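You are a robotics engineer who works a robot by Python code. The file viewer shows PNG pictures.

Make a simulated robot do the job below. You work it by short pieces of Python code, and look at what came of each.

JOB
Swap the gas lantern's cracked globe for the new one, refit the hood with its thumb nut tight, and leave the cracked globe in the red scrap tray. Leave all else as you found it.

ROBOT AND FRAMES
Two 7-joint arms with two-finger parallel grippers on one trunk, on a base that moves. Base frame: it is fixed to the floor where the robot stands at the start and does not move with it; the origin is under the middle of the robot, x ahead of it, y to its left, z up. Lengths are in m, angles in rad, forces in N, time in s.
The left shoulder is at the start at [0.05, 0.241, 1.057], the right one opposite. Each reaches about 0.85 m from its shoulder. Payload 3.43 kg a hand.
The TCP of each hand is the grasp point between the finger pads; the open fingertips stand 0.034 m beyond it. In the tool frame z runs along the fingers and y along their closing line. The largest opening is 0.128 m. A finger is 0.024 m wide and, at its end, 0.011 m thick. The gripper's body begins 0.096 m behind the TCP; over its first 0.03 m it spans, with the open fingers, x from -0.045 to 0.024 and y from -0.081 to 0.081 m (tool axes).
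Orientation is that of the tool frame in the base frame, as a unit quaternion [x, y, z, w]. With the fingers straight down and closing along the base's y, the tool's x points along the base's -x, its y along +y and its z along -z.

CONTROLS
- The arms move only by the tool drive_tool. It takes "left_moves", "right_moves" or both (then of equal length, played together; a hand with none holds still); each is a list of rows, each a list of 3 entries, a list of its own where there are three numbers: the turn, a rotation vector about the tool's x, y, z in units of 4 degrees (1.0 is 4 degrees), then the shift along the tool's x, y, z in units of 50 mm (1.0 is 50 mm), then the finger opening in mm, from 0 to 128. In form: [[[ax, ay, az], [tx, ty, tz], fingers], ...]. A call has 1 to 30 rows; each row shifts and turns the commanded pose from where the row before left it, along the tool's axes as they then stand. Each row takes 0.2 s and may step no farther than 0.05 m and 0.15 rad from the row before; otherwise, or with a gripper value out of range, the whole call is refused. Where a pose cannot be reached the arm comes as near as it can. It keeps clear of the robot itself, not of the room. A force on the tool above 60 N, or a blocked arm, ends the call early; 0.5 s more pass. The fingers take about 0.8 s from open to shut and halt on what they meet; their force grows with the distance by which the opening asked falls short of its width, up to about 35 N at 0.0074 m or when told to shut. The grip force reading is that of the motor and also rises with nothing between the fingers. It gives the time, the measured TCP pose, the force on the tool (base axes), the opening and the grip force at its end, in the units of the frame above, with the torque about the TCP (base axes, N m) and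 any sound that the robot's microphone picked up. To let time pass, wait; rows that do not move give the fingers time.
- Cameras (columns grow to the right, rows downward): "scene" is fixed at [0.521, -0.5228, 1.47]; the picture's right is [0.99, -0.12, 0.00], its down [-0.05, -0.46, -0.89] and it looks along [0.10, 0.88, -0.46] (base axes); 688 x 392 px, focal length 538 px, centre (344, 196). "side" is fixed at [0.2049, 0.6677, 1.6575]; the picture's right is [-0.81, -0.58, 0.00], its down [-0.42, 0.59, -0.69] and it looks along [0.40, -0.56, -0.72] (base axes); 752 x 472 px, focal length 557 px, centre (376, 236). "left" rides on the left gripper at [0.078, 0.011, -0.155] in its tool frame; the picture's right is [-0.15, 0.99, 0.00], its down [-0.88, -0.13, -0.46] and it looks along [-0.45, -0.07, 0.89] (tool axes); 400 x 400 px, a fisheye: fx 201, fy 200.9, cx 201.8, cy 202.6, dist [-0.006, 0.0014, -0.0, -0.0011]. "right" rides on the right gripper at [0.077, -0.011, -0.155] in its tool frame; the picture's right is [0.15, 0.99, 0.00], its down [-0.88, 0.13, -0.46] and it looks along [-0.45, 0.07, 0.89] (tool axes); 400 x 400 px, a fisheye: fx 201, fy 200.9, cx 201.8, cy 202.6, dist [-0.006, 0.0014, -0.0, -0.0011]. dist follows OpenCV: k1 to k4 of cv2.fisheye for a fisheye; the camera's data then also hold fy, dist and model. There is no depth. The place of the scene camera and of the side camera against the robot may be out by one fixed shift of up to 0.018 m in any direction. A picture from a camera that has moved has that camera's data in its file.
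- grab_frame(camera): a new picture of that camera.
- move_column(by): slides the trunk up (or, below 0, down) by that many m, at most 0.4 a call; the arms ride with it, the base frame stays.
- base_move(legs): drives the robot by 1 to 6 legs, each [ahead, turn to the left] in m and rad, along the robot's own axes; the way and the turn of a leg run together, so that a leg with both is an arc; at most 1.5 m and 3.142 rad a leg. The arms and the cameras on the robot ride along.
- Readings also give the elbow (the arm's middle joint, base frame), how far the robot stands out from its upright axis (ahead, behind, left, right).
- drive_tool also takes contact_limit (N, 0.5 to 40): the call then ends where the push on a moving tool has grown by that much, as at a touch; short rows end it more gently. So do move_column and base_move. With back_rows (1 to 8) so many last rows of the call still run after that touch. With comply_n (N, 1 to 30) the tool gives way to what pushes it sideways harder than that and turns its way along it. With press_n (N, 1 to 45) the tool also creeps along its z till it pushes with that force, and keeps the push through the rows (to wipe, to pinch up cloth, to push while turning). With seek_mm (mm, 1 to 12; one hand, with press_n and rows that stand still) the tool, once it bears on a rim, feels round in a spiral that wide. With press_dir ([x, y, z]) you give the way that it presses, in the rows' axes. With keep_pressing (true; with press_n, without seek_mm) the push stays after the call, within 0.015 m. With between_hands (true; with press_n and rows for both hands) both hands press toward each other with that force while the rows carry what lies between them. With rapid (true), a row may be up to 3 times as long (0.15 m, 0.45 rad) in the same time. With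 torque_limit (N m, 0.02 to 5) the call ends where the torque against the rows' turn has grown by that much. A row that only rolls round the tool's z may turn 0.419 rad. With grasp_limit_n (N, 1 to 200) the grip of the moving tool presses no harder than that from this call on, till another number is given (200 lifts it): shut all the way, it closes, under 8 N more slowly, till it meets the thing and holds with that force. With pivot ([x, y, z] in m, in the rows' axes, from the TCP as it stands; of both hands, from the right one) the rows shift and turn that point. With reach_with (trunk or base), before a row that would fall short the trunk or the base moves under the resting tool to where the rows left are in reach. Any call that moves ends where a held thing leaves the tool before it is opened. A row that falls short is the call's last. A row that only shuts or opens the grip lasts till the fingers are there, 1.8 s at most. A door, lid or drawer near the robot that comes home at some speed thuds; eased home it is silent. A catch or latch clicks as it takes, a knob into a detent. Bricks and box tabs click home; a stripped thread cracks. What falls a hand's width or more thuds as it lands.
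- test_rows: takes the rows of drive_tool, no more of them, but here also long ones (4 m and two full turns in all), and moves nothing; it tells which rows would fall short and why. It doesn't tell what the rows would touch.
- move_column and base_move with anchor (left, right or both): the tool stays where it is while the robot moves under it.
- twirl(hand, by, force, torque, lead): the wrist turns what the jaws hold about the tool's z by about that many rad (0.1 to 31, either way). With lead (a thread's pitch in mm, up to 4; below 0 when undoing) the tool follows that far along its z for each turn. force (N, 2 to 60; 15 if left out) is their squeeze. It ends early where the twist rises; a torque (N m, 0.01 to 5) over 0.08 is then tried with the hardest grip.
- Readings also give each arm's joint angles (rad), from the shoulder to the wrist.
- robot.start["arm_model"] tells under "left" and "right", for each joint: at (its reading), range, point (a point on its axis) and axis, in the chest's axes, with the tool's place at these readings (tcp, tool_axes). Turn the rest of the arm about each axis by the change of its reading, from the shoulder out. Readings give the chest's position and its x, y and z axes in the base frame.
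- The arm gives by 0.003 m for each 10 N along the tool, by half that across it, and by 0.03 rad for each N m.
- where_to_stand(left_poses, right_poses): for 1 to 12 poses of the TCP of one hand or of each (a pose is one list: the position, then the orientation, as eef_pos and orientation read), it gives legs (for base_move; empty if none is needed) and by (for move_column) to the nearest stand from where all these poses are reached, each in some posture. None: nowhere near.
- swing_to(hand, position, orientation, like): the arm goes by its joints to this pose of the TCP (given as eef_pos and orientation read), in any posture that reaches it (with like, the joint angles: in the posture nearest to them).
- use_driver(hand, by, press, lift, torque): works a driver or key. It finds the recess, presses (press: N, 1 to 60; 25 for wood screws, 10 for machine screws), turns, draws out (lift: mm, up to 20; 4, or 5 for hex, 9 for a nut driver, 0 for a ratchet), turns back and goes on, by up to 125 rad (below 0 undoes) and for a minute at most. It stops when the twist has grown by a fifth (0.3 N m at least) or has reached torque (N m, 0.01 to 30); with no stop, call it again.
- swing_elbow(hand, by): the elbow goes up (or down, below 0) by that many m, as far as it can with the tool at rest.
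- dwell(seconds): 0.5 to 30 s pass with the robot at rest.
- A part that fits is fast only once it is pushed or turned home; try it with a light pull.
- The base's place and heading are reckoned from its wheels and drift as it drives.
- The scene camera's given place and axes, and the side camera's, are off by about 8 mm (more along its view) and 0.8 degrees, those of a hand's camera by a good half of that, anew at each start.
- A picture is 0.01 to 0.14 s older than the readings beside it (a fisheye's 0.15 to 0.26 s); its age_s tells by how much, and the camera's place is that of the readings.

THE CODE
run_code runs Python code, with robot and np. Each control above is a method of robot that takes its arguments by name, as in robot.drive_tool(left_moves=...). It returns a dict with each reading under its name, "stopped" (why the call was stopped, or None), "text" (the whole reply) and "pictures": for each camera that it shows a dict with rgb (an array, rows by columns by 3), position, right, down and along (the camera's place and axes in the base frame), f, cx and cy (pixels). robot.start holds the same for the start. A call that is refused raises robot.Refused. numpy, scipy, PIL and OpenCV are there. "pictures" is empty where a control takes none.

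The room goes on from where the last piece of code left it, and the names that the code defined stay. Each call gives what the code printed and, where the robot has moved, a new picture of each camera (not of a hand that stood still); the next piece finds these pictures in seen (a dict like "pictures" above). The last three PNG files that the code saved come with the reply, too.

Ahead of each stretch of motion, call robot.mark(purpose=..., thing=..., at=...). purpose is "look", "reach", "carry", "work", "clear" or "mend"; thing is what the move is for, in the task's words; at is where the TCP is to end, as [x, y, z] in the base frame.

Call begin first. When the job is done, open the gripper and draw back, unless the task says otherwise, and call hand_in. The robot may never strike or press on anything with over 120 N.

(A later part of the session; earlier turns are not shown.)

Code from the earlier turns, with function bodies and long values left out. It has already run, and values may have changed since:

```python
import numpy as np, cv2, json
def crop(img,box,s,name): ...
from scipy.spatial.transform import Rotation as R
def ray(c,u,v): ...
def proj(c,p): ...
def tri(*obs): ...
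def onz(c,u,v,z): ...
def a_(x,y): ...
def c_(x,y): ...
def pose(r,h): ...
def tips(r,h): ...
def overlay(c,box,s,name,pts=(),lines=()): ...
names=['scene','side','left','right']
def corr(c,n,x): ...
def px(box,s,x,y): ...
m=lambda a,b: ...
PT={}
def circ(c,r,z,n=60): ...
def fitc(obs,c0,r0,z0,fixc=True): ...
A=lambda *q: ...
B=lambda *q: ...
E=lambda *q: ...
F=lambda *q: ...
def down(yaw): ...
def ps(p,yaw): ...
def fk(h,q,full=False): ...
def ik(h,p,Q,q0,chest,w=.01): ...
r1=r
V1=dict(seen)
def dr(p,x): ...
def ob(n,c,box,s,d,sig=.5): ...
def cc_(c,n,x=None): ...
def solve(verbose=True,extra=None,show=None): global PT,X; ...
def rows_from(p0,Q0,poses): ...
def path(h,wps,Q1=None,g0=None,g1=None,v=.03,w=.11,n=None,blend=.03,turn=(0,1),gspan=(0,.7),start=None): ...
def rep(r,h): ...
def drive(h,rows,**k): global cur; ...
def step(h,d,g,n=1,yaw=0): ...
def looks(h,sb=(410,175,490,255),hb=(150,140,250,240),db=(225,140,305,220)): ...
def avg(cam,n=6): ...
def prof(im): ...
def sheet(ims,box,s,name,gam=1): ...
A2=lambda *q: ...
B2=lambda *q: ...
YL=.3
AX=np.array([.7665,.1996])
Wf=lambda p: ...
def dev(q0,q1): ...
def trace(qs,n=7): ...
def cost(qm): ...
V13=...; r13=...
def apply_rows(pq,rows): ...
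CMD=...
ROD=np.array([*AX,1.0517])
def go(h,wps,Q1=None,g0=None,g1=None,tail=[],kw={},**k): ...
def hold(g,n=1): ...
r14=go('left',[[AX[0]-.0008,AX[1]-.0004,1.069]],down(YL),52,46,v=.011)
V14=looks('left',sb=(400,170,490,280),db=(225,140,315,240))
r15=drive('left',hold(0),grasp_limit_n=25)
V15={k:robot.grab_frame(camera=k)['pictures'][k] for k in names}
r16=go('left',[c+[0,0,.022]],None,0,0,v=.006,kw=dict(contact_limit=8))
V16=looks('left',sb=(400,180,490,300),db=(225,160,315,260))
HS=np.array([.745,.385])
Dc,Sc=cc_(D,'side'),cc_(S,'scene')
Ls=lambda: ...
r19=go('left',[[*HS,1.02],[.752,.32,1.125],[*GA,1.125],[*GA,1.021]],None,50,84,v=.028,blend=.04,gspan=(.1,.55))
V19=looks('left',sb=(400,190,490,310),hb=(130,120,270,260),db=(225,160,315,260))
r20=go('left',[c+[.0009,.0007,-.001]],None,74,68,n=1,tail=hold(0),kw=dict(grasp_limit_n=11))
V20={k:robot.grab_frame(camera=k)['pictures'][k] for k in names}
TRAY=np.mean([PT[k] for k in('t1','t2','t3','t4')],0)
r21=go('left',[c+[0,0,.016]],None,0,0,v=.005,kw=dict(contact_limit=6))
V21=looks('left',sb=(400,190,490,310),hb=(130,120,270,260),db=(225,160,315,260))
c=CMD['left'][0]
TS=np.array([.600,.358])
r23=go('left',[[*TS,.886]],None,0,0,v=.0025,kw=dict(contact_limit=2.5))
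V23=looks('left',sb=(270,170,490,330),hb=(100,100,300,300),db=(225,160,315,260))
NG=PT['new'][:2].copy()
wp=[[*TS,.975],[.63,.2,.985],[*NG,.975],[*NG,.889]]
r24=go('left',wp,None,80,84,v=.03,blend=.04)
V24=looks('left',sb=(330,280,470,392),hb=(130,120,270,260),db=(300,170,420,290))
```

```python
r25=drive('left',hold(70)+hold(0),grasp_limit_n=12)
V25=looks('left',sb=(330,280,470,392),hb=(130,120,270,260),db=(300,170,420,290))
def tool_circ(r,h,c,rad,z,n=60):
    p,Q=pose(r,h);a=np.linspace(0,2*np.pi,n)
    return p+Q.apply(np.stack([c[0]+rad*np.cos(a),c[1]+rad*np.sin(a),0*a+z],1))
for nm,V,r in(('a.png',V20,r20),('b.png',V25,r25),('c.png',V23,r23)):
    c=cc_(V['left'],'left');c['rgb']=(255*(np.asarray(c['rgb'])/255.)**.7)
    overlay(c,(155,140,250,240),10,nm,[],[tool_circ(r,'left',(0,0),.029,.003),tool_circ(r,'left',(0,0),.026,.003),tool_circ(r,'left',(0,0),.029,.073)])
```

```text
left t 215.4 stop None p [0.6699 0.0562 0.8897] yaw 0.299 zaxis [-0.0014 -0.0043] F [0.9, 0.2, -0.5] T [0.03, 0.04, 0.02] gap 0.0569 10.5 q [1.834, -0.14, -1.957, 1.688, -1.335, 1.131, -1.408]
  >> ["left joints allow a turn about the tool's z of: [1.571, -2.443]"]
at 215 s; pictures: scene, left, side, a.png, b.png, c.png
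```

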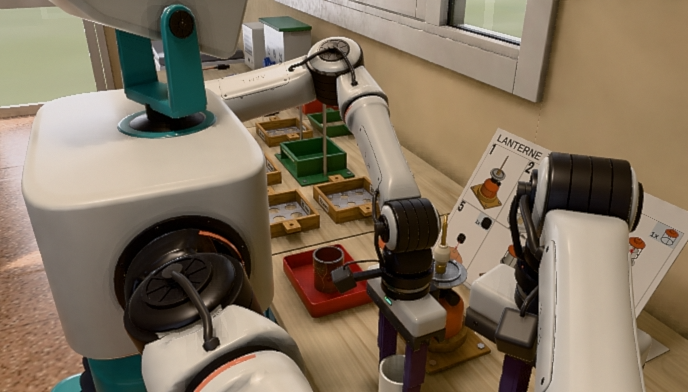

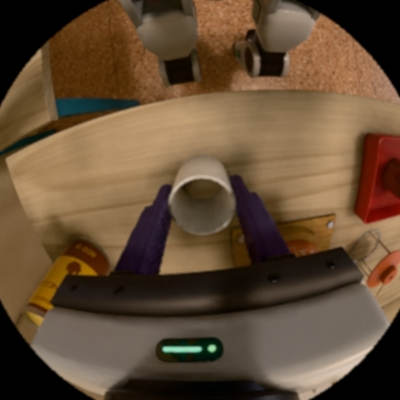

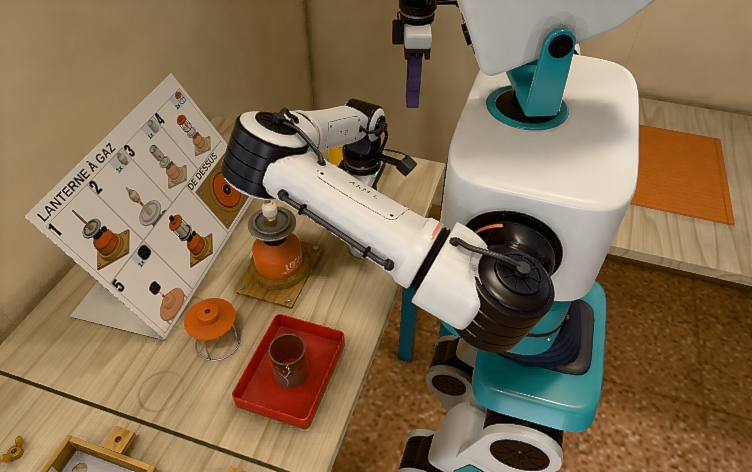

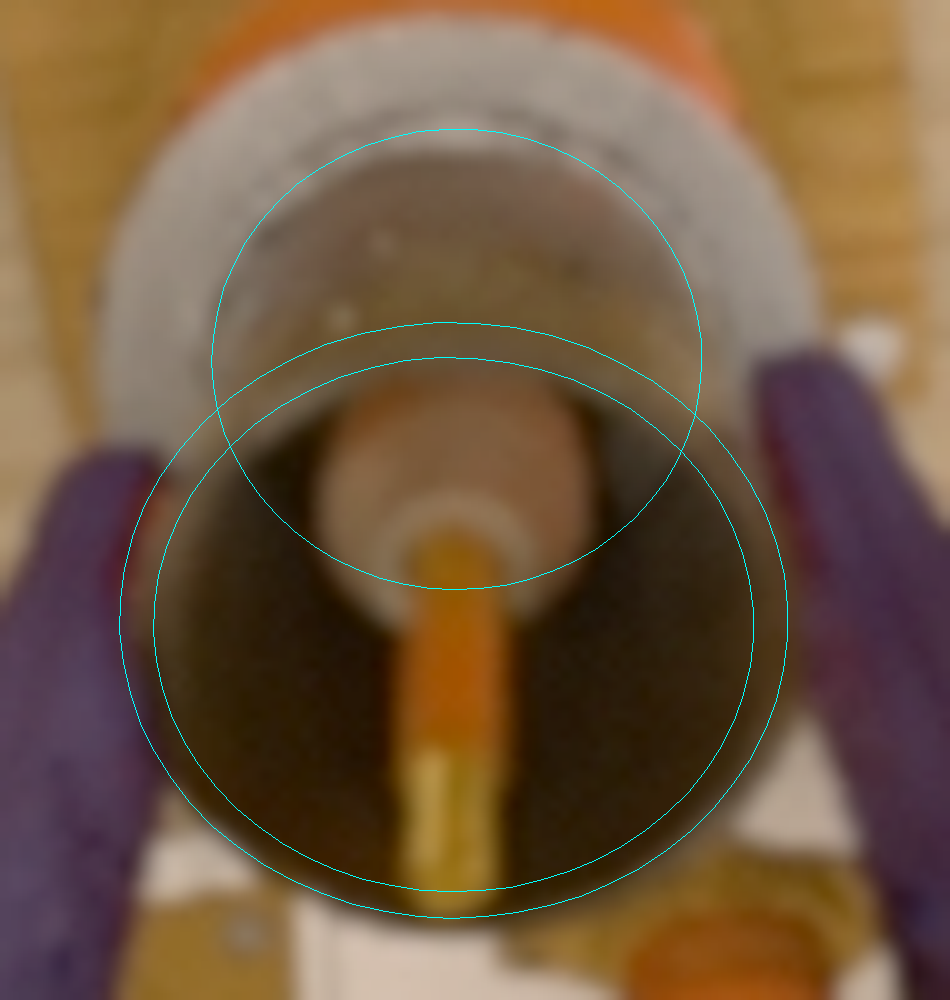

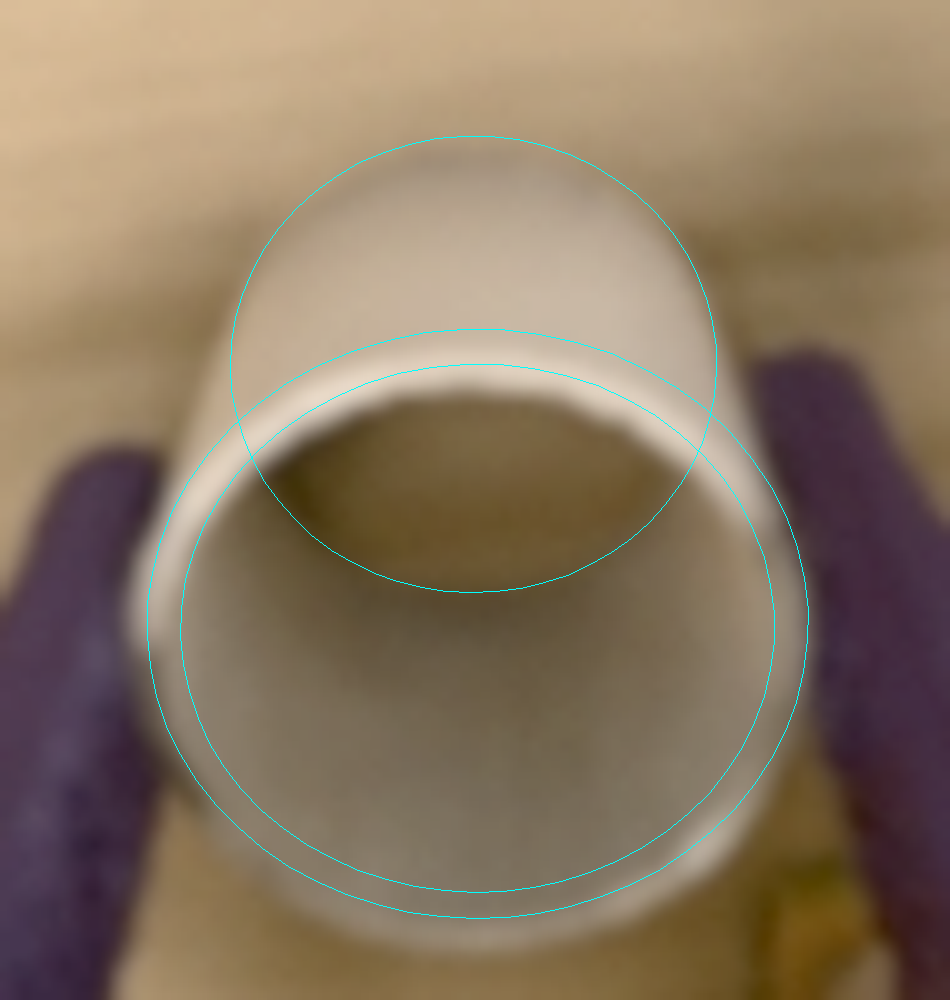

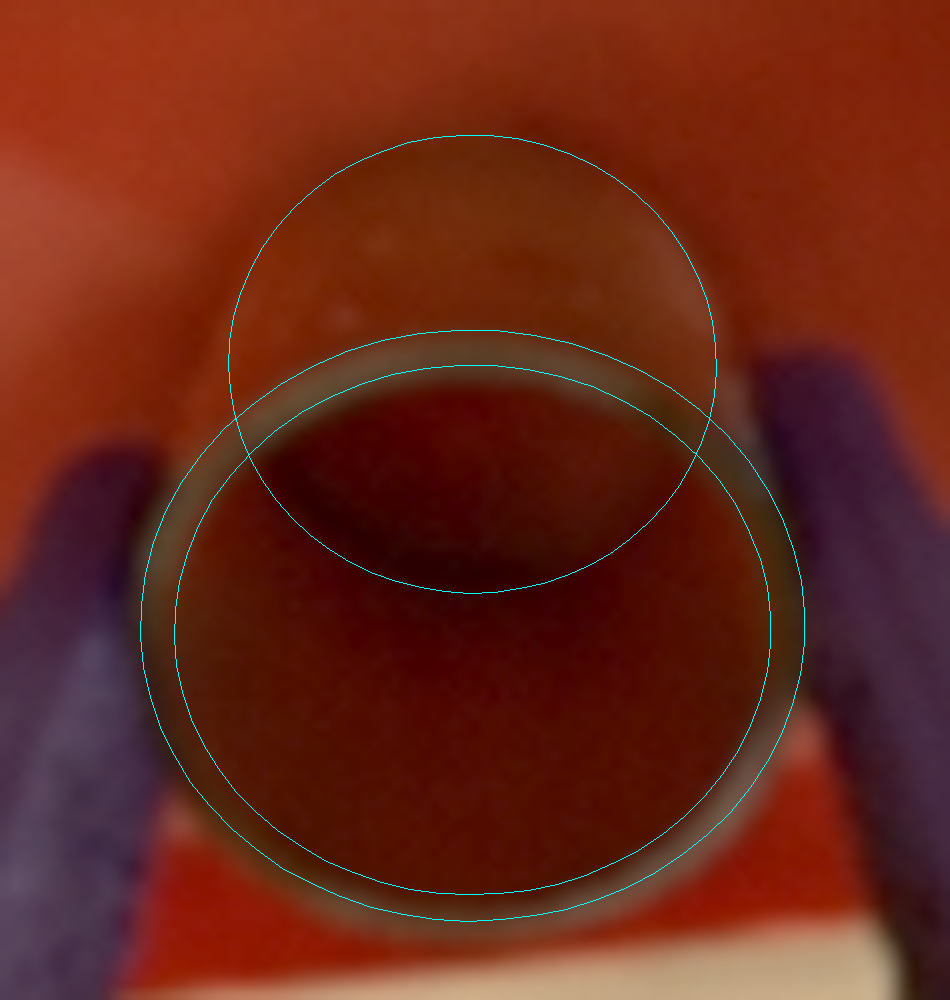

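```python
def camrel(V,r,h):
    c=V[h];p,Q=pose(r,h)
    A=np.array([c['right'],c['down'],c['along']]).T
    return Q.inv().apply(np.array(c['position'])-p),(Q.inv()*R.from_matrix(A))
for nm,V,r in(('V1',V1,r1),('V13',V13,r13),('V14',V14,r14),('V15',V15,r15),('V16',V16,r16),('V19',V19,r19),('V20',V20,r20),('V21',V21,r21),('V23',V23,r23),('V24',V24,r24),('V25',V25,r25)):
    a,b=camrel(V,r,'left');print(nm,np.round(a*1000,1),np.round(b.as_rotvec(),4))
OFFL=camrel(V14,r14,'left')
def tcp_of(V,h='left',off=None):
    off=off or OFFL;c=V[h];Q=R.from_matrix(np.array([c['right'],c['down'],c['along']]).T)*off[1].inv()
    return np.array(c['position'])-Q.apply(off[0]),Q
for nm,V in(('V15',V15),('V20',V20),('V21',V21),('V25',V25)):
    p,Q=tcp_of(V);print(nm,np.round(p,4),np.round(Q.apply([0,0,1]),4))
```

```text
V1 [  76.9   10.9 -153. ] [-0.3512 -0.4044  1.6802]
V13 [  77.6   10.6 -155.6] [-0.3486 -0.4046  1.6835]
V14 [  77.4   11.5 -154.6] [-0.3486 -0.4045  1.6842]
V15 [  77.4   11.3 -154.6] [-0.349  -0.4039  1.6842]
V16 [  77.    11.  -153.6] [-0.3497 -0.4039  1.6841]
V19 [  76.5   13.3 -153.9] [-0.3509 -0.4065  1.6837]
V20 [  76.8   12.4 -153.9] [-0.3517 -0.4059  1.6804]
V21 [  76.3   12.8 -154.7] [-0.3489 -0.4064  1.6795]
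V23 [  78.    11.5 -154.6] [-0.3494 -0.4085  1.68  ]
V24 [  77.2   11.8 -154.2] [-0.3503 -0.4055  1.6849]
V25 [  78.    10.3 -155.4] [-0.352  -0.4039  1.6816]
V15 [0.7663 0.1994 1.0678] [ 0.0034  0.0031 -1.    ]
V20 [0.7661 0.2016 1.0209] [ 0.0049  0.0012 -1.    ]
V21 [0.7684 0.202  1.0364] [ 0.004  -0.0013 -1.    ]
V25 [0.6698 0.0555 0.8907] [ 0.     -0.0021 -1.    ]
at 215 s; pictures: none, as the robot has not moved
```

```python
GT=np.array([.7658,.1992])
robot.mark(purpose='carry',thing='new globe',at=[*GT,1.02])
c=CMD['left'][0]
wp=[[c[0],c[1],1.0],[.69,.085,1.155],[*GT,1.165],[*GT,1.135]]
print(robot.test_rows(left_moves=path('left',wp,None,0,0,v=.027,blend=.04,start=CMD['left']))['text'])
r26=go('left',wp,None,0,0,v=.027,blend=.04)
V26=looks('left',sb=(395,150,505,300),hb=(130,110,270,250),db=(225,160,315,260))
```

```text
every row is in reach
left t 220.0 stop None p [0.7669 0.1993 1.1352] yaw 0.301 zaxis [ 0.0003 -0.002 ] F [0.0, 0.1, -1.1] T [0.04, 0.01, 0.0] gap 0.0569 10.7 q [2.075, 0.19, -1.658, 1.33, -1.089, 1.698, -1.979]
  >> ["left joints allow a turn about the tool's z of: [1.047, -5.411]"]
   cmd [0.7658 0.1992 1.135 ] err mm [1.1 0.1 0.2]
at 220 s; pictures: scene, left, side, a.png, b.png, c.png
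```

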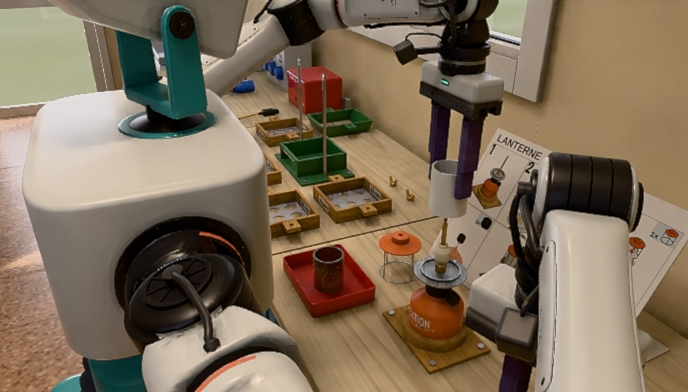

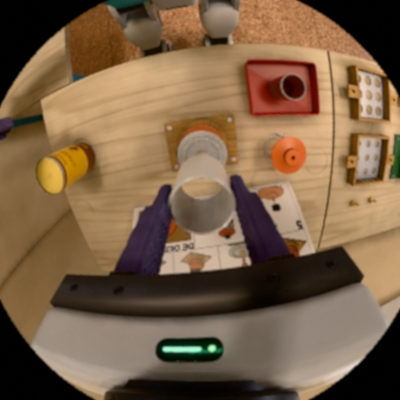

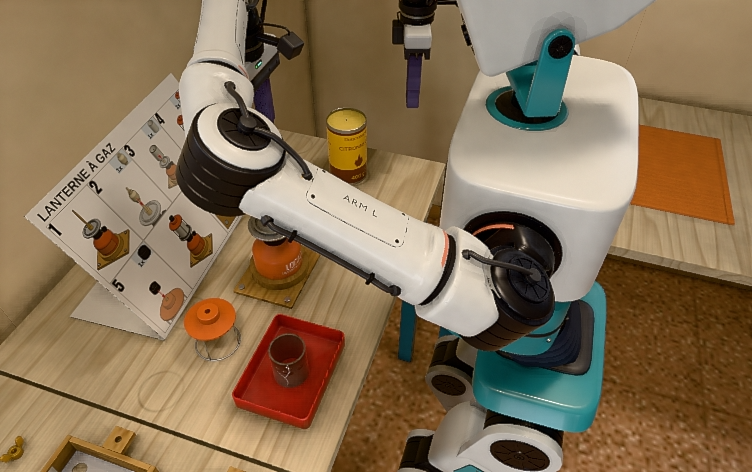

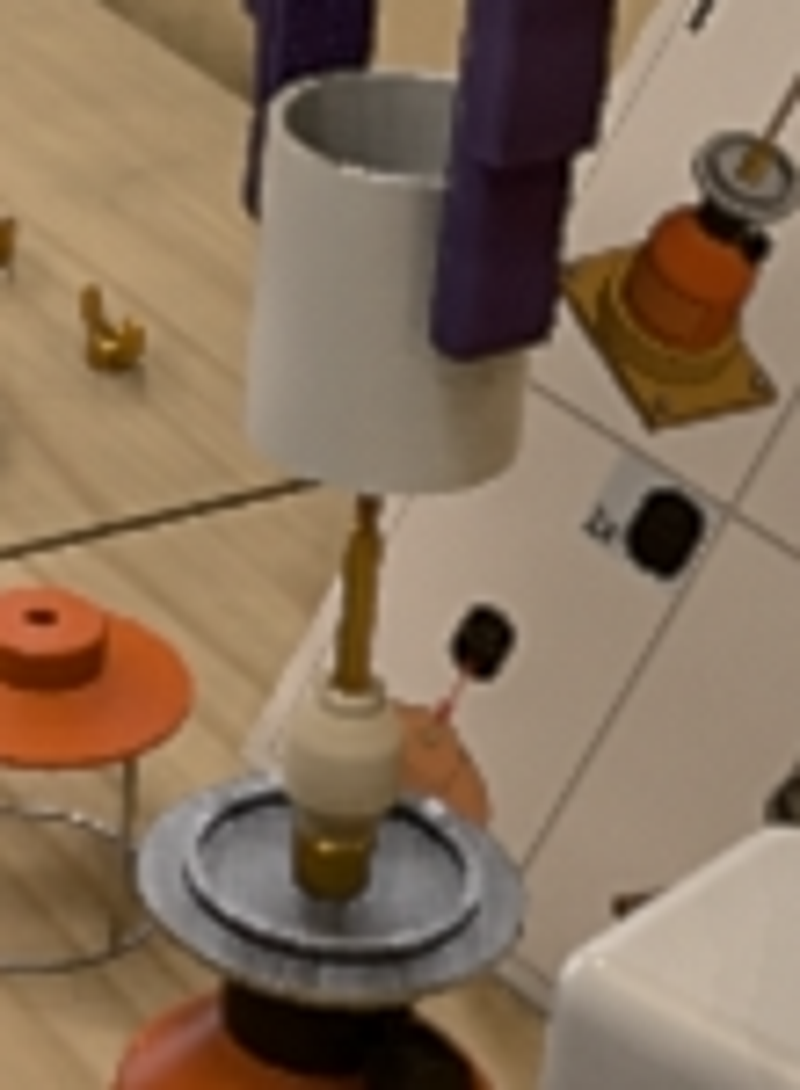

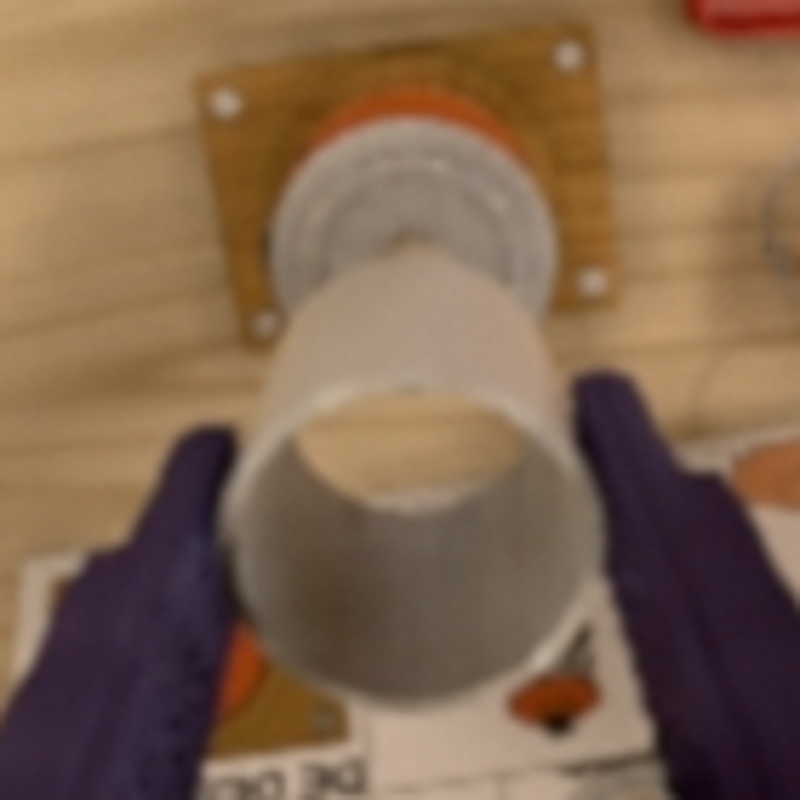

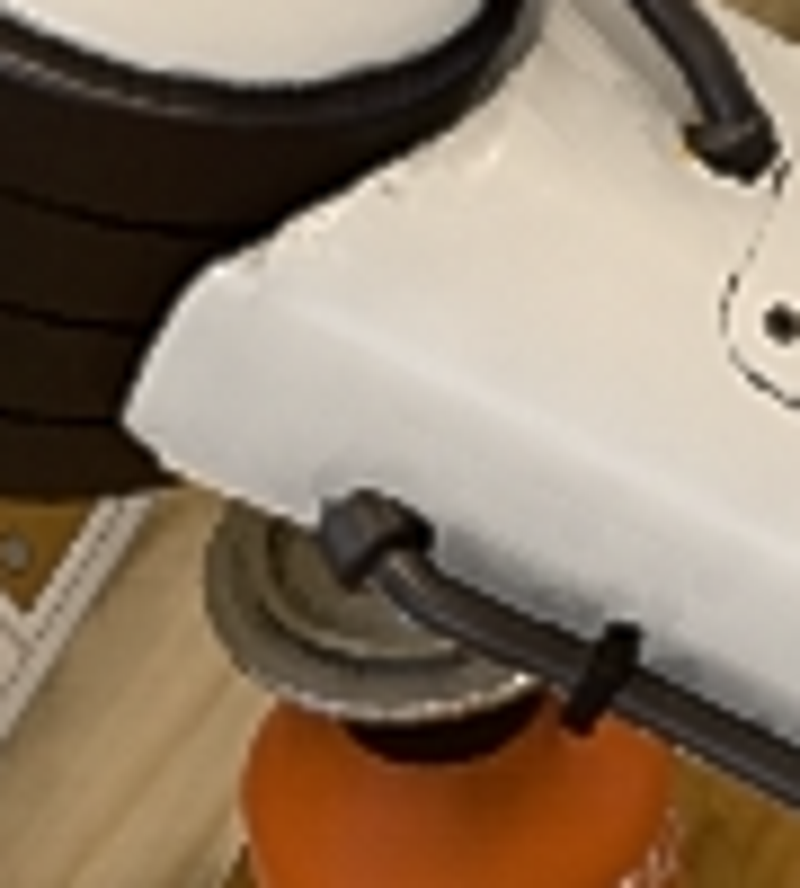

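```python
overlay(Sc|{'rgb':V26['scene']['rgb']},(410,150,480,295),9,'a.png',[ROD,[*AX,1.03],[*AX,.985]],[circ(AX,.029,1.132),circ(AX,.029,1.062),circ(AX,.032,.952),circ(AX,.043,.947)])
c=cc_(V26['left'],'left')
overlay(c,(160,115,245,240),10,'b.png',[PT[k] for k in('b1','b2','b3','b4')],[circ(AX,.029,1.132),circ(AX,.029,1.062),circ(AX,.043,.947)])
```

```text
at 220 s; pictures: a.png, b.png
```

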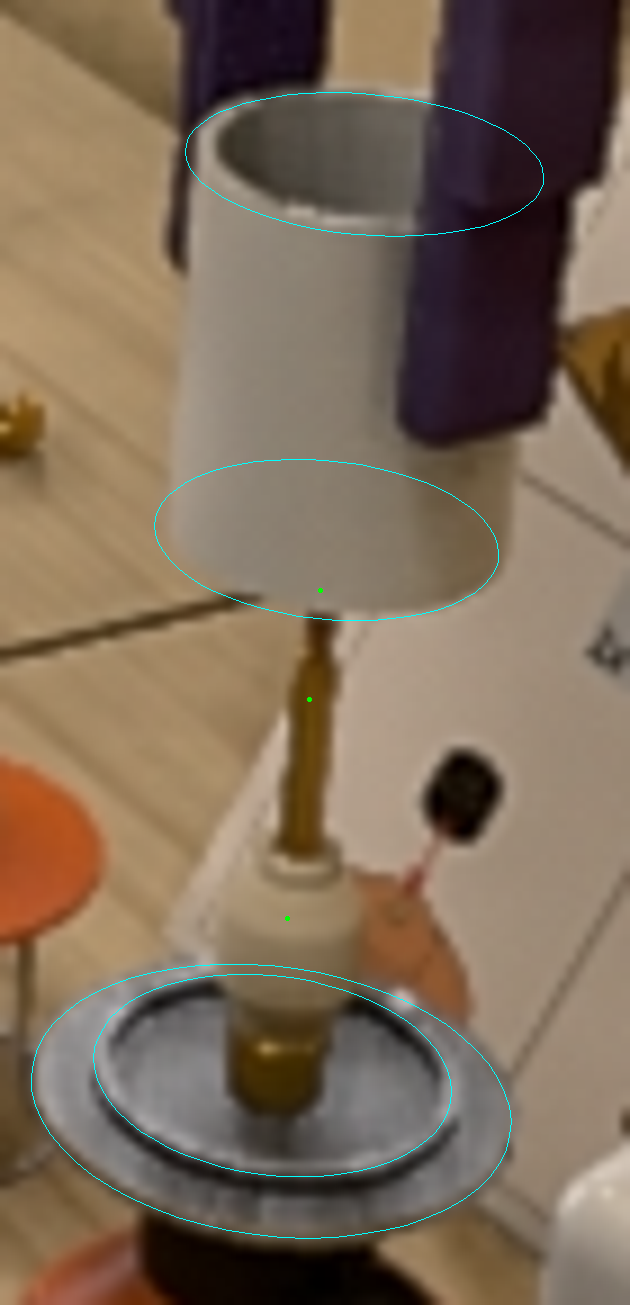

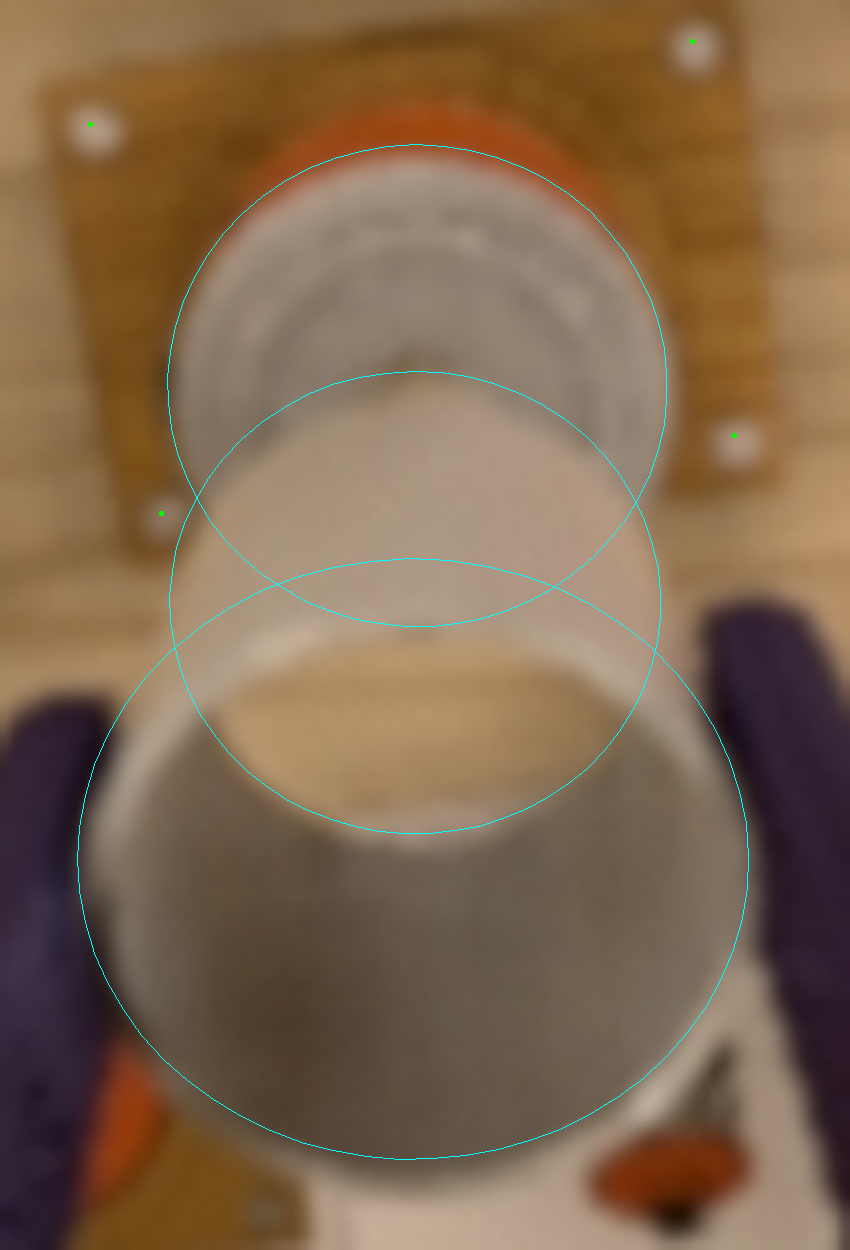

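```python
GT=GT+[-.0017,-.0004]
r27=go('left',[[*GT,1.11],[*GT,1.031]],None,0,0,v=.012)
V27={k:robot.grab_frame(camera=k)['pictures'][k] for k in names}
z=r27['left_eef_pos'][2]
overlay(Sc|{'rgb':V27['scene']['rgb']},(408,210,478,295),12,'a.png',[ROD],[circ(AX,.029,z-.002),circ(AX,.029,z-.072),circ(AX,.043,.947)])
overlay(cc_(V27['left'],'left'),(155,130,250,240),10,'b.png',[ROD]+[PT[k] for k in('b1','b2','b3','b4')],[circ(AX,.029,z-.002),circ(AX,.029,z-.072),circ(AX,.043,.947)])
overlay(Dc|{'rgb':V27['side']['rgb']},(240,190,305,250),14,'c.png',[],[circ(AX,.029,z-.072),circ(AX,.043,.947)])
```

```text
left t 222.7 stop None p [0.7631 0.1995 1.0312] yaw 0.301 zaxis [-0.0017 -0.0023] F [-0.1, -0.9, -0.7] T [0.02, -0.02, 0.01] gap 0.0569 10.3 q [1.937, 0.234, -1.761, 1.511, -1.206, 1.496, -1.901]
  >> ["left joints allow a turn about the tool's z of: [1.047, -5.411]"]
   cmd [0.7641 0.1988 1.031 ] err mm [-1.   0.7  0.2]
at 223 s; pictures: scene, left, side, a.png, b.png, c.png
```

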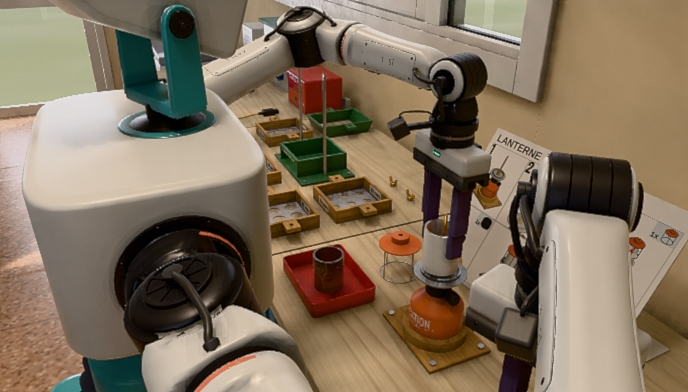

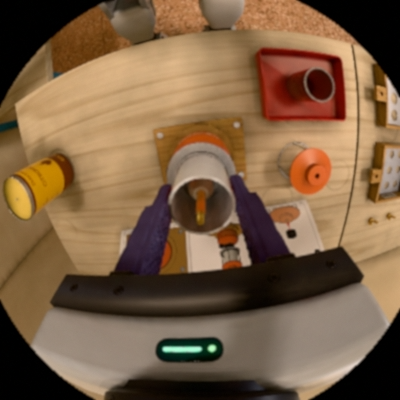

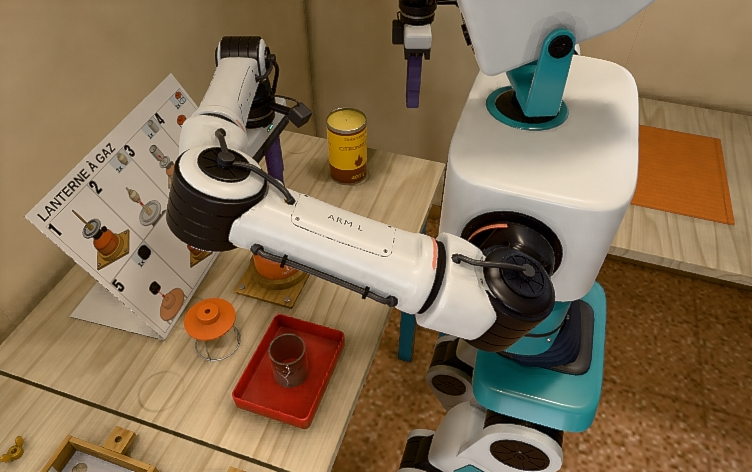

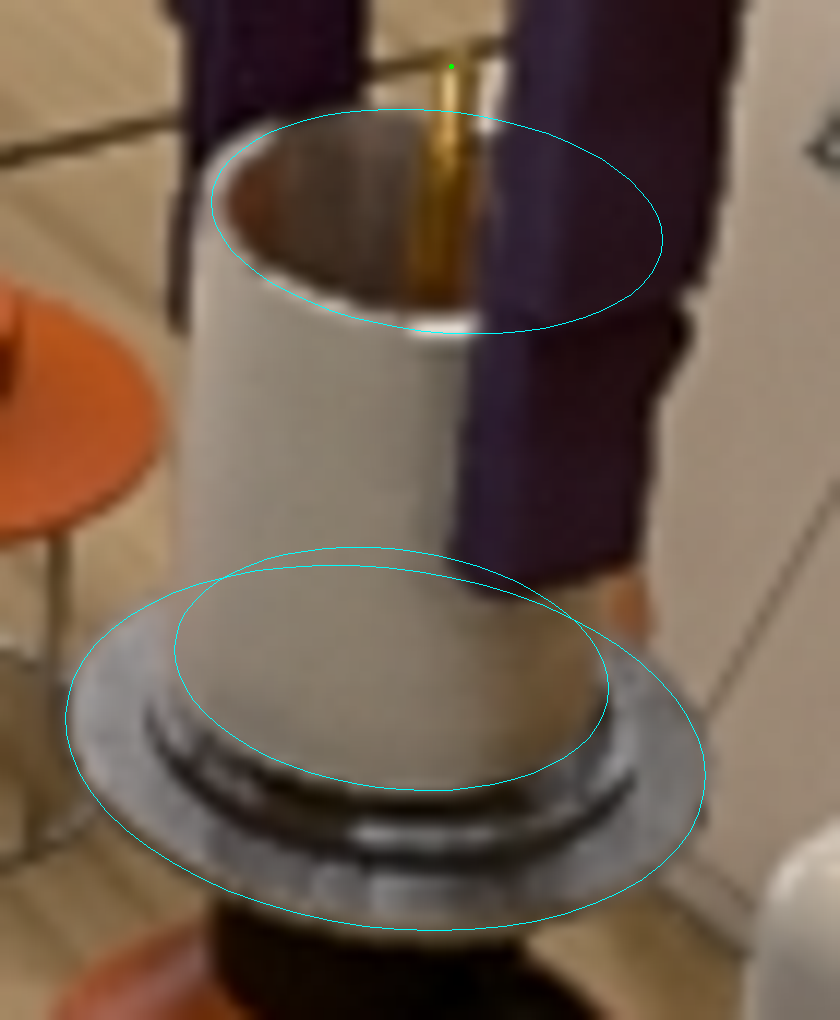

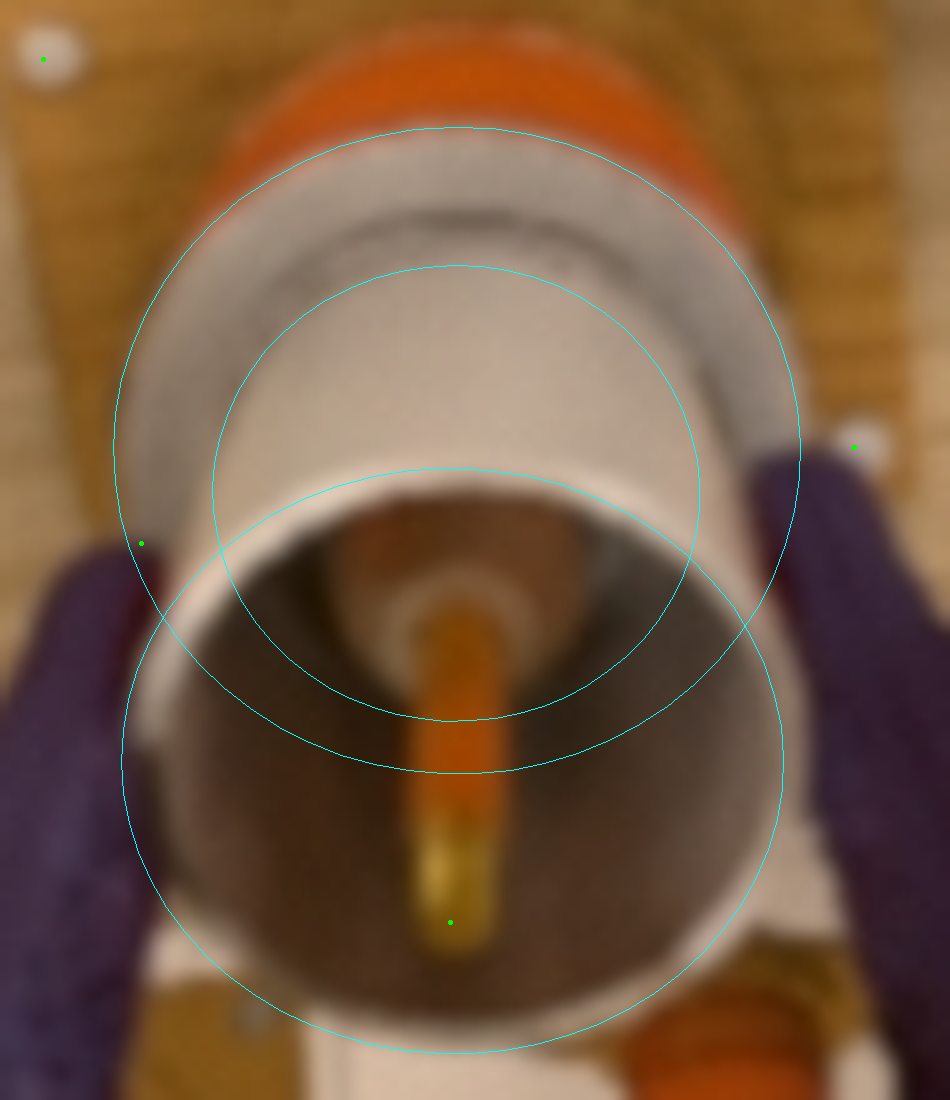

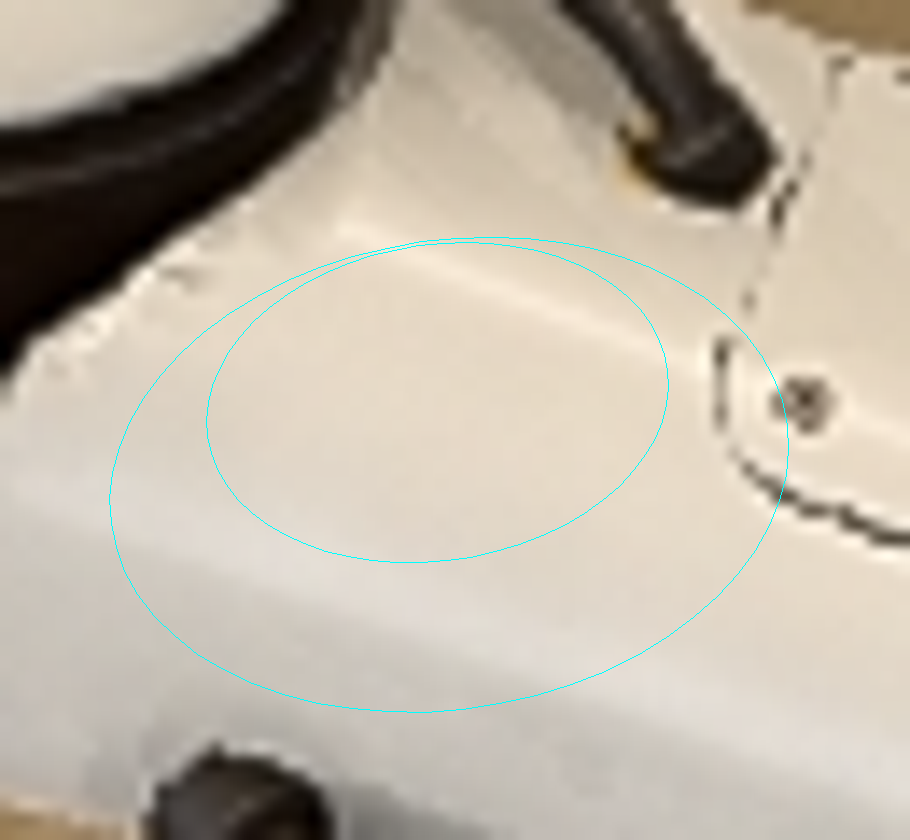

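```python
GT=GT+[.001,-.0004]
r28=go('left',[[*GT,1.0285],[*GT,1.015]],None,0,0,v=.0022,blend=.001,kw=dict(contact_limit=3))
V28={k:robot.grab_frame(camera=k)['pictures'][k] for k in names}
overlay(Sc|{'rgb':V28['scene']['rgb']},(408,210,478,295),12,'a.png',[ROD],[circ(AX,.0295,1.019),circ(AX,.043,.947)])
sheet([V20['left'],V28['left']],(155,130,250,240),8,'b.png',.8)
sheet([V20['scene'],V28['scene']],(408,210,478,295),10,'c.png',.8)
```

```text
left t 224.9 stop stopped in row 9 (left hand): the force on the tool changed by as much as was asked; the commanded pose now lies on the row's line, as far along as the tool got p [0.7652 0.199  1.0209] yaw 0.299 zaxis [-0.0017 -0.0023] F [-0.8, -0.7, -0.1] T [0.03, -0.05, -0.01] gap 0.0569 9.8 q [1.918, 0.23, -1.77, 1.513, -1.223, 1.48, -1.897]
  >> ["left joints allow a turn about the tool's z of: [1.047, -5.411]", "stopped in row 9 (left hand): the force on the tool changed by as much as was asked; the commanded pose now lies on the row's line, as far along as the tool got"]
   cmd [0.7652 0.199  1.0209] err mm [0. 0. 0.]
at 225 s; pictures: scene, left, side, a.png, b.png, c.png
```

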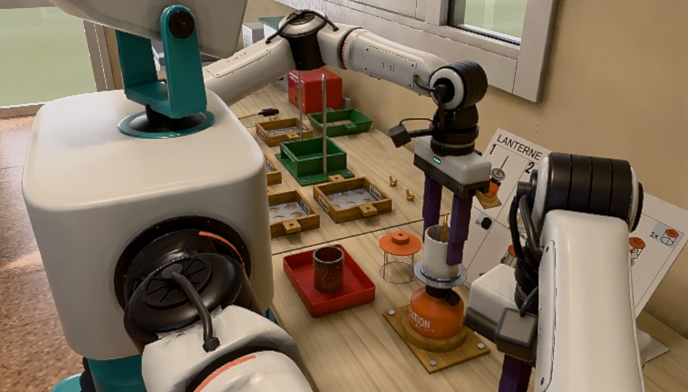

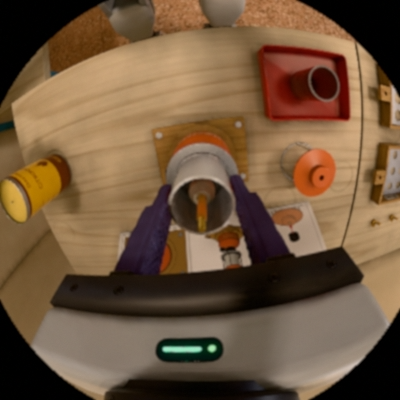

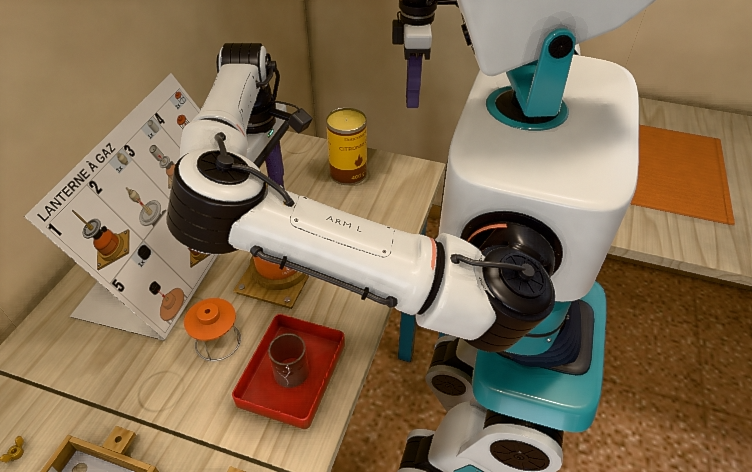

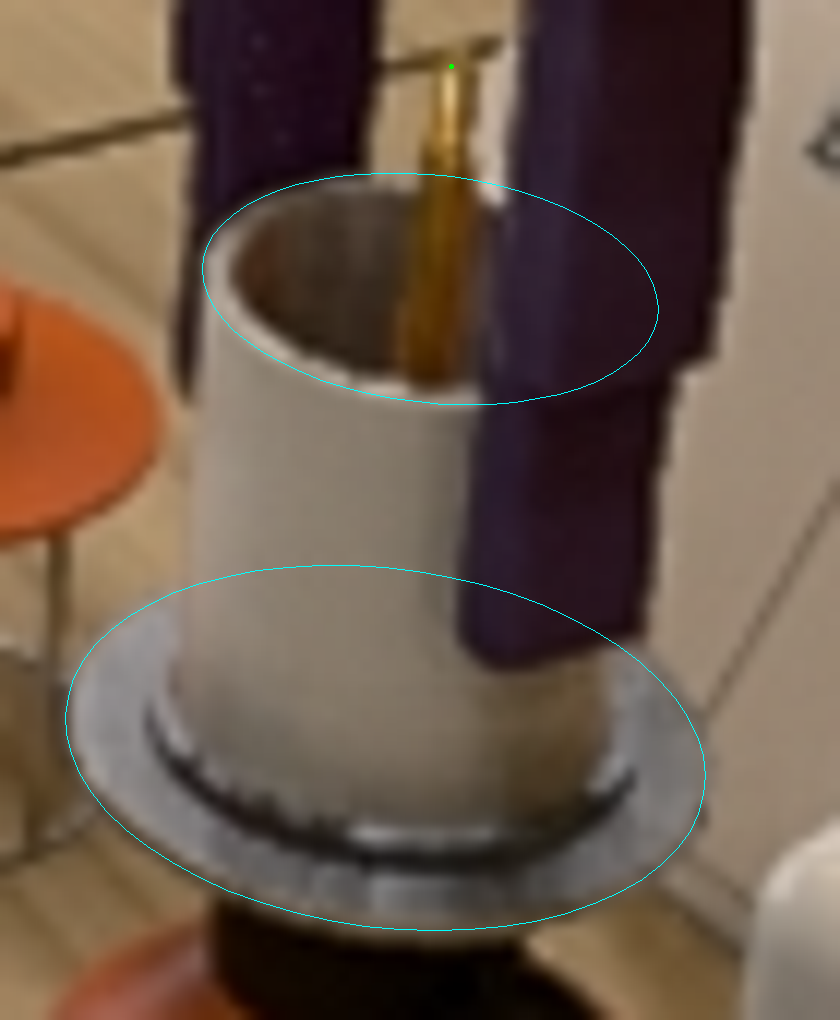

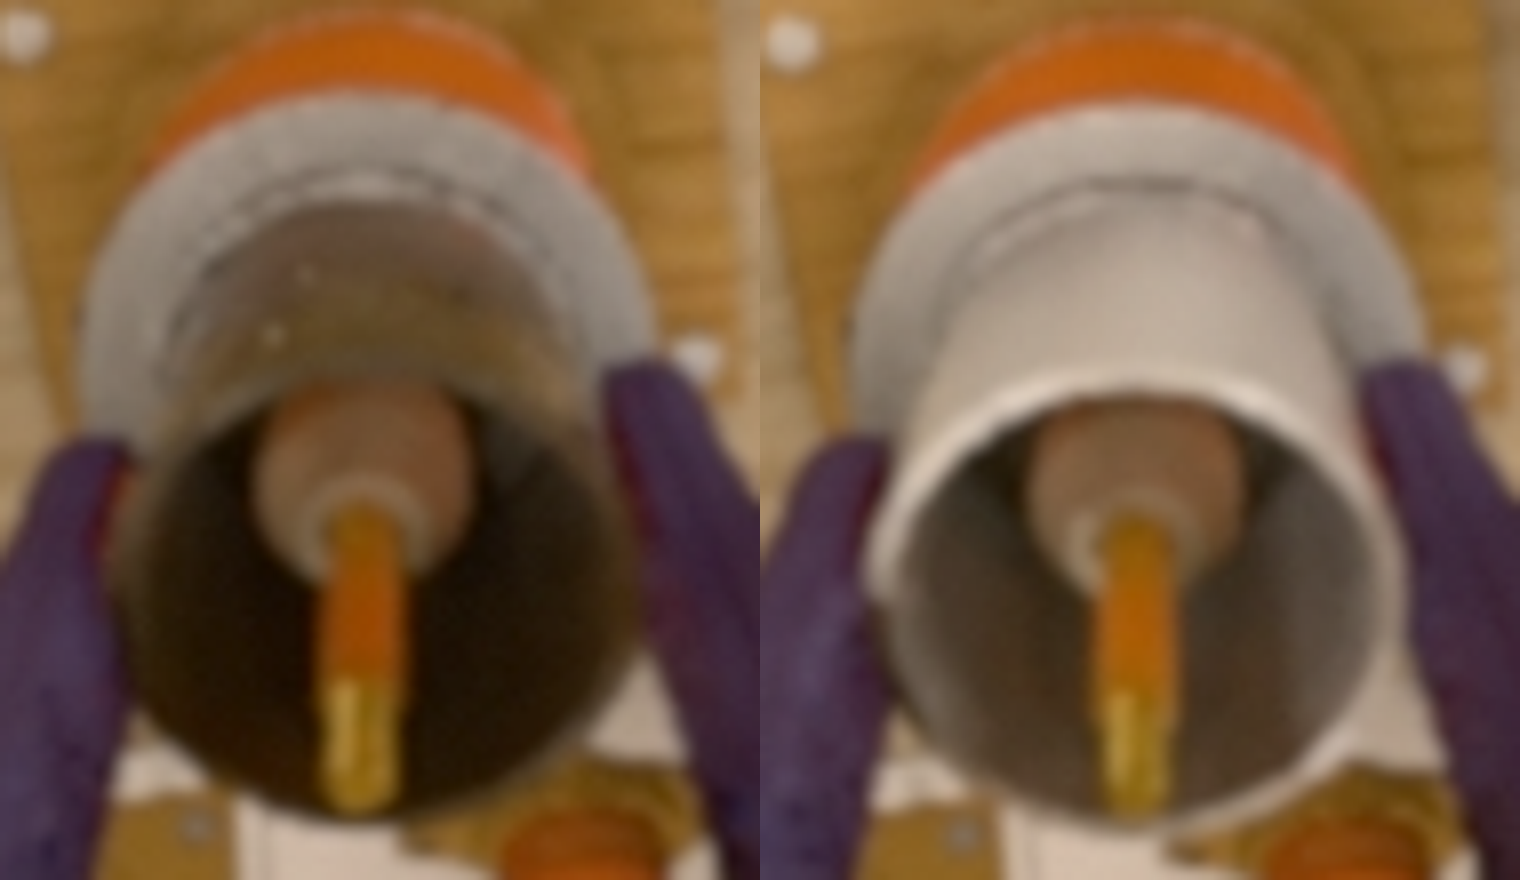

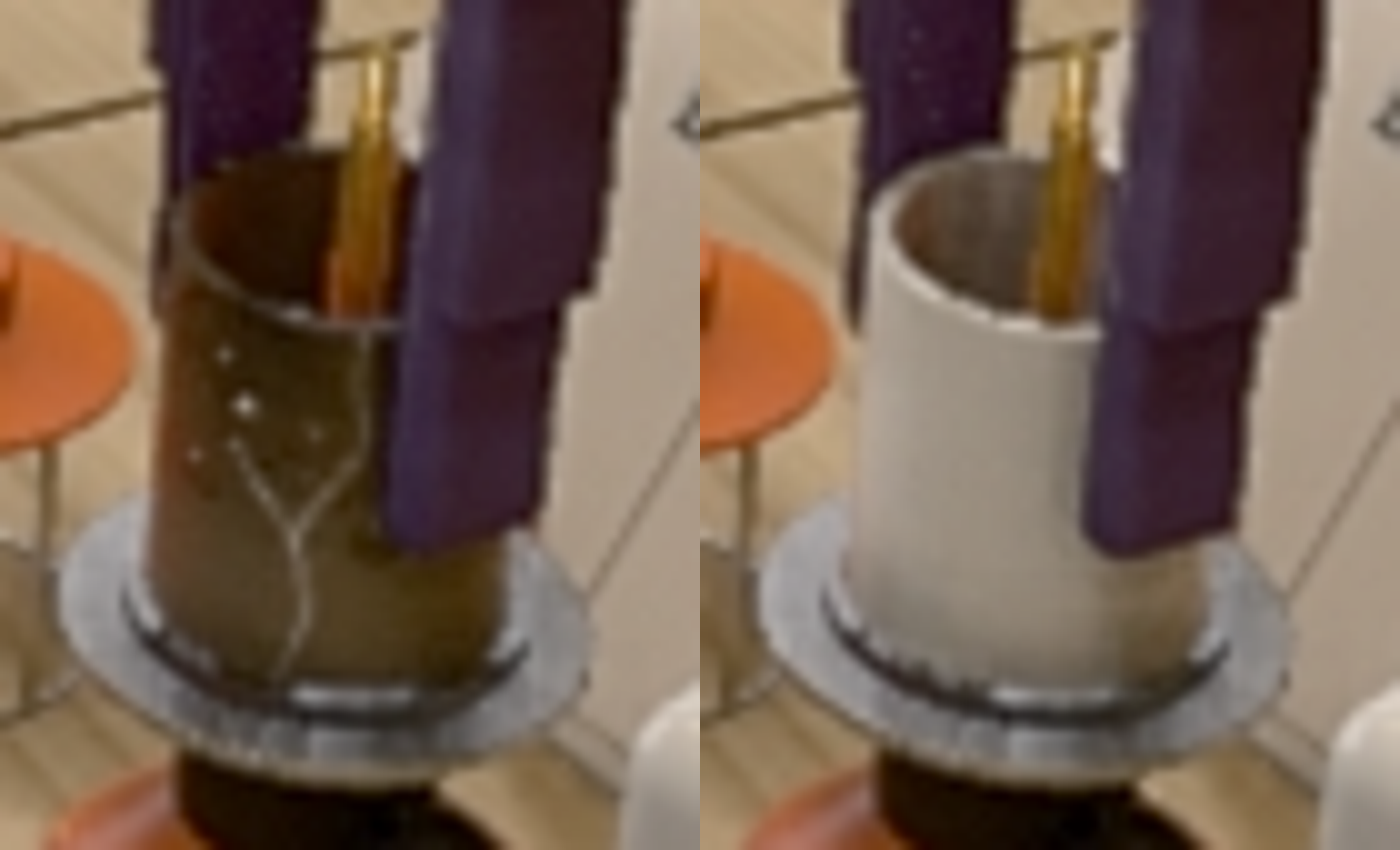

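```python
CMD['left']=(np.array([*GT,1.0209]),down(YL))
robot.mark(purpose='clear',thing='new globe',at=[*GT,1.12])
drive('left',hold(78))
robot.mark(purpose='reach',thing='hood',at=[*HS,.935])
r29=go('left',[[*GT,1.125],[.752,.32,1.125],[*HS,1.03],[*HS,.9355]],None,78,48,v=.028,blend=.035,gspan=(.4,.8))
V29=looks('left',sb=(360,190,490,300),hb=(150,140,250,240),db=(225,160,315,260))
sheet([V14['left'],V29['left']],(150,140,250,240),8,'b.png',.8)
```

```text
left t 225.7 stop None p [0.7652 0.199  1.0209] yaw 0.299 zaxis [-0.002  -0.0003] F [-0.1, 0.0, -1.2] T [-0.01, 0.03, 0.01] gap 0.0779 0.0 q [1.918, 0.23, -1.77, 1.513, -1.223, 1.48, -1.897]
  >> ["left joints allow a turn about the tool's z of: [1.047, -5.411]"]
left t 230.1 stop None p [0.7439 0.3851 0.936 ] yaw 0.297 zaxis [0. 0.] F [-0.7, 0.4, -0.3] T [0.03, 0.01, -0.04] gap 0.0489 0.1 q [1.778, 0.698, -1.868, 1.662, -1.426, 1.396, -2.204]
  >> ["left joints allow a turn about the tool's z of: [0.698, -5.411]"]
   cmd [0.745  0.385  0.9355] err mm [-1.1  0.1  0.5]
at 230 s; pictures: scene, left, side, a.png, c.png, b.png
```

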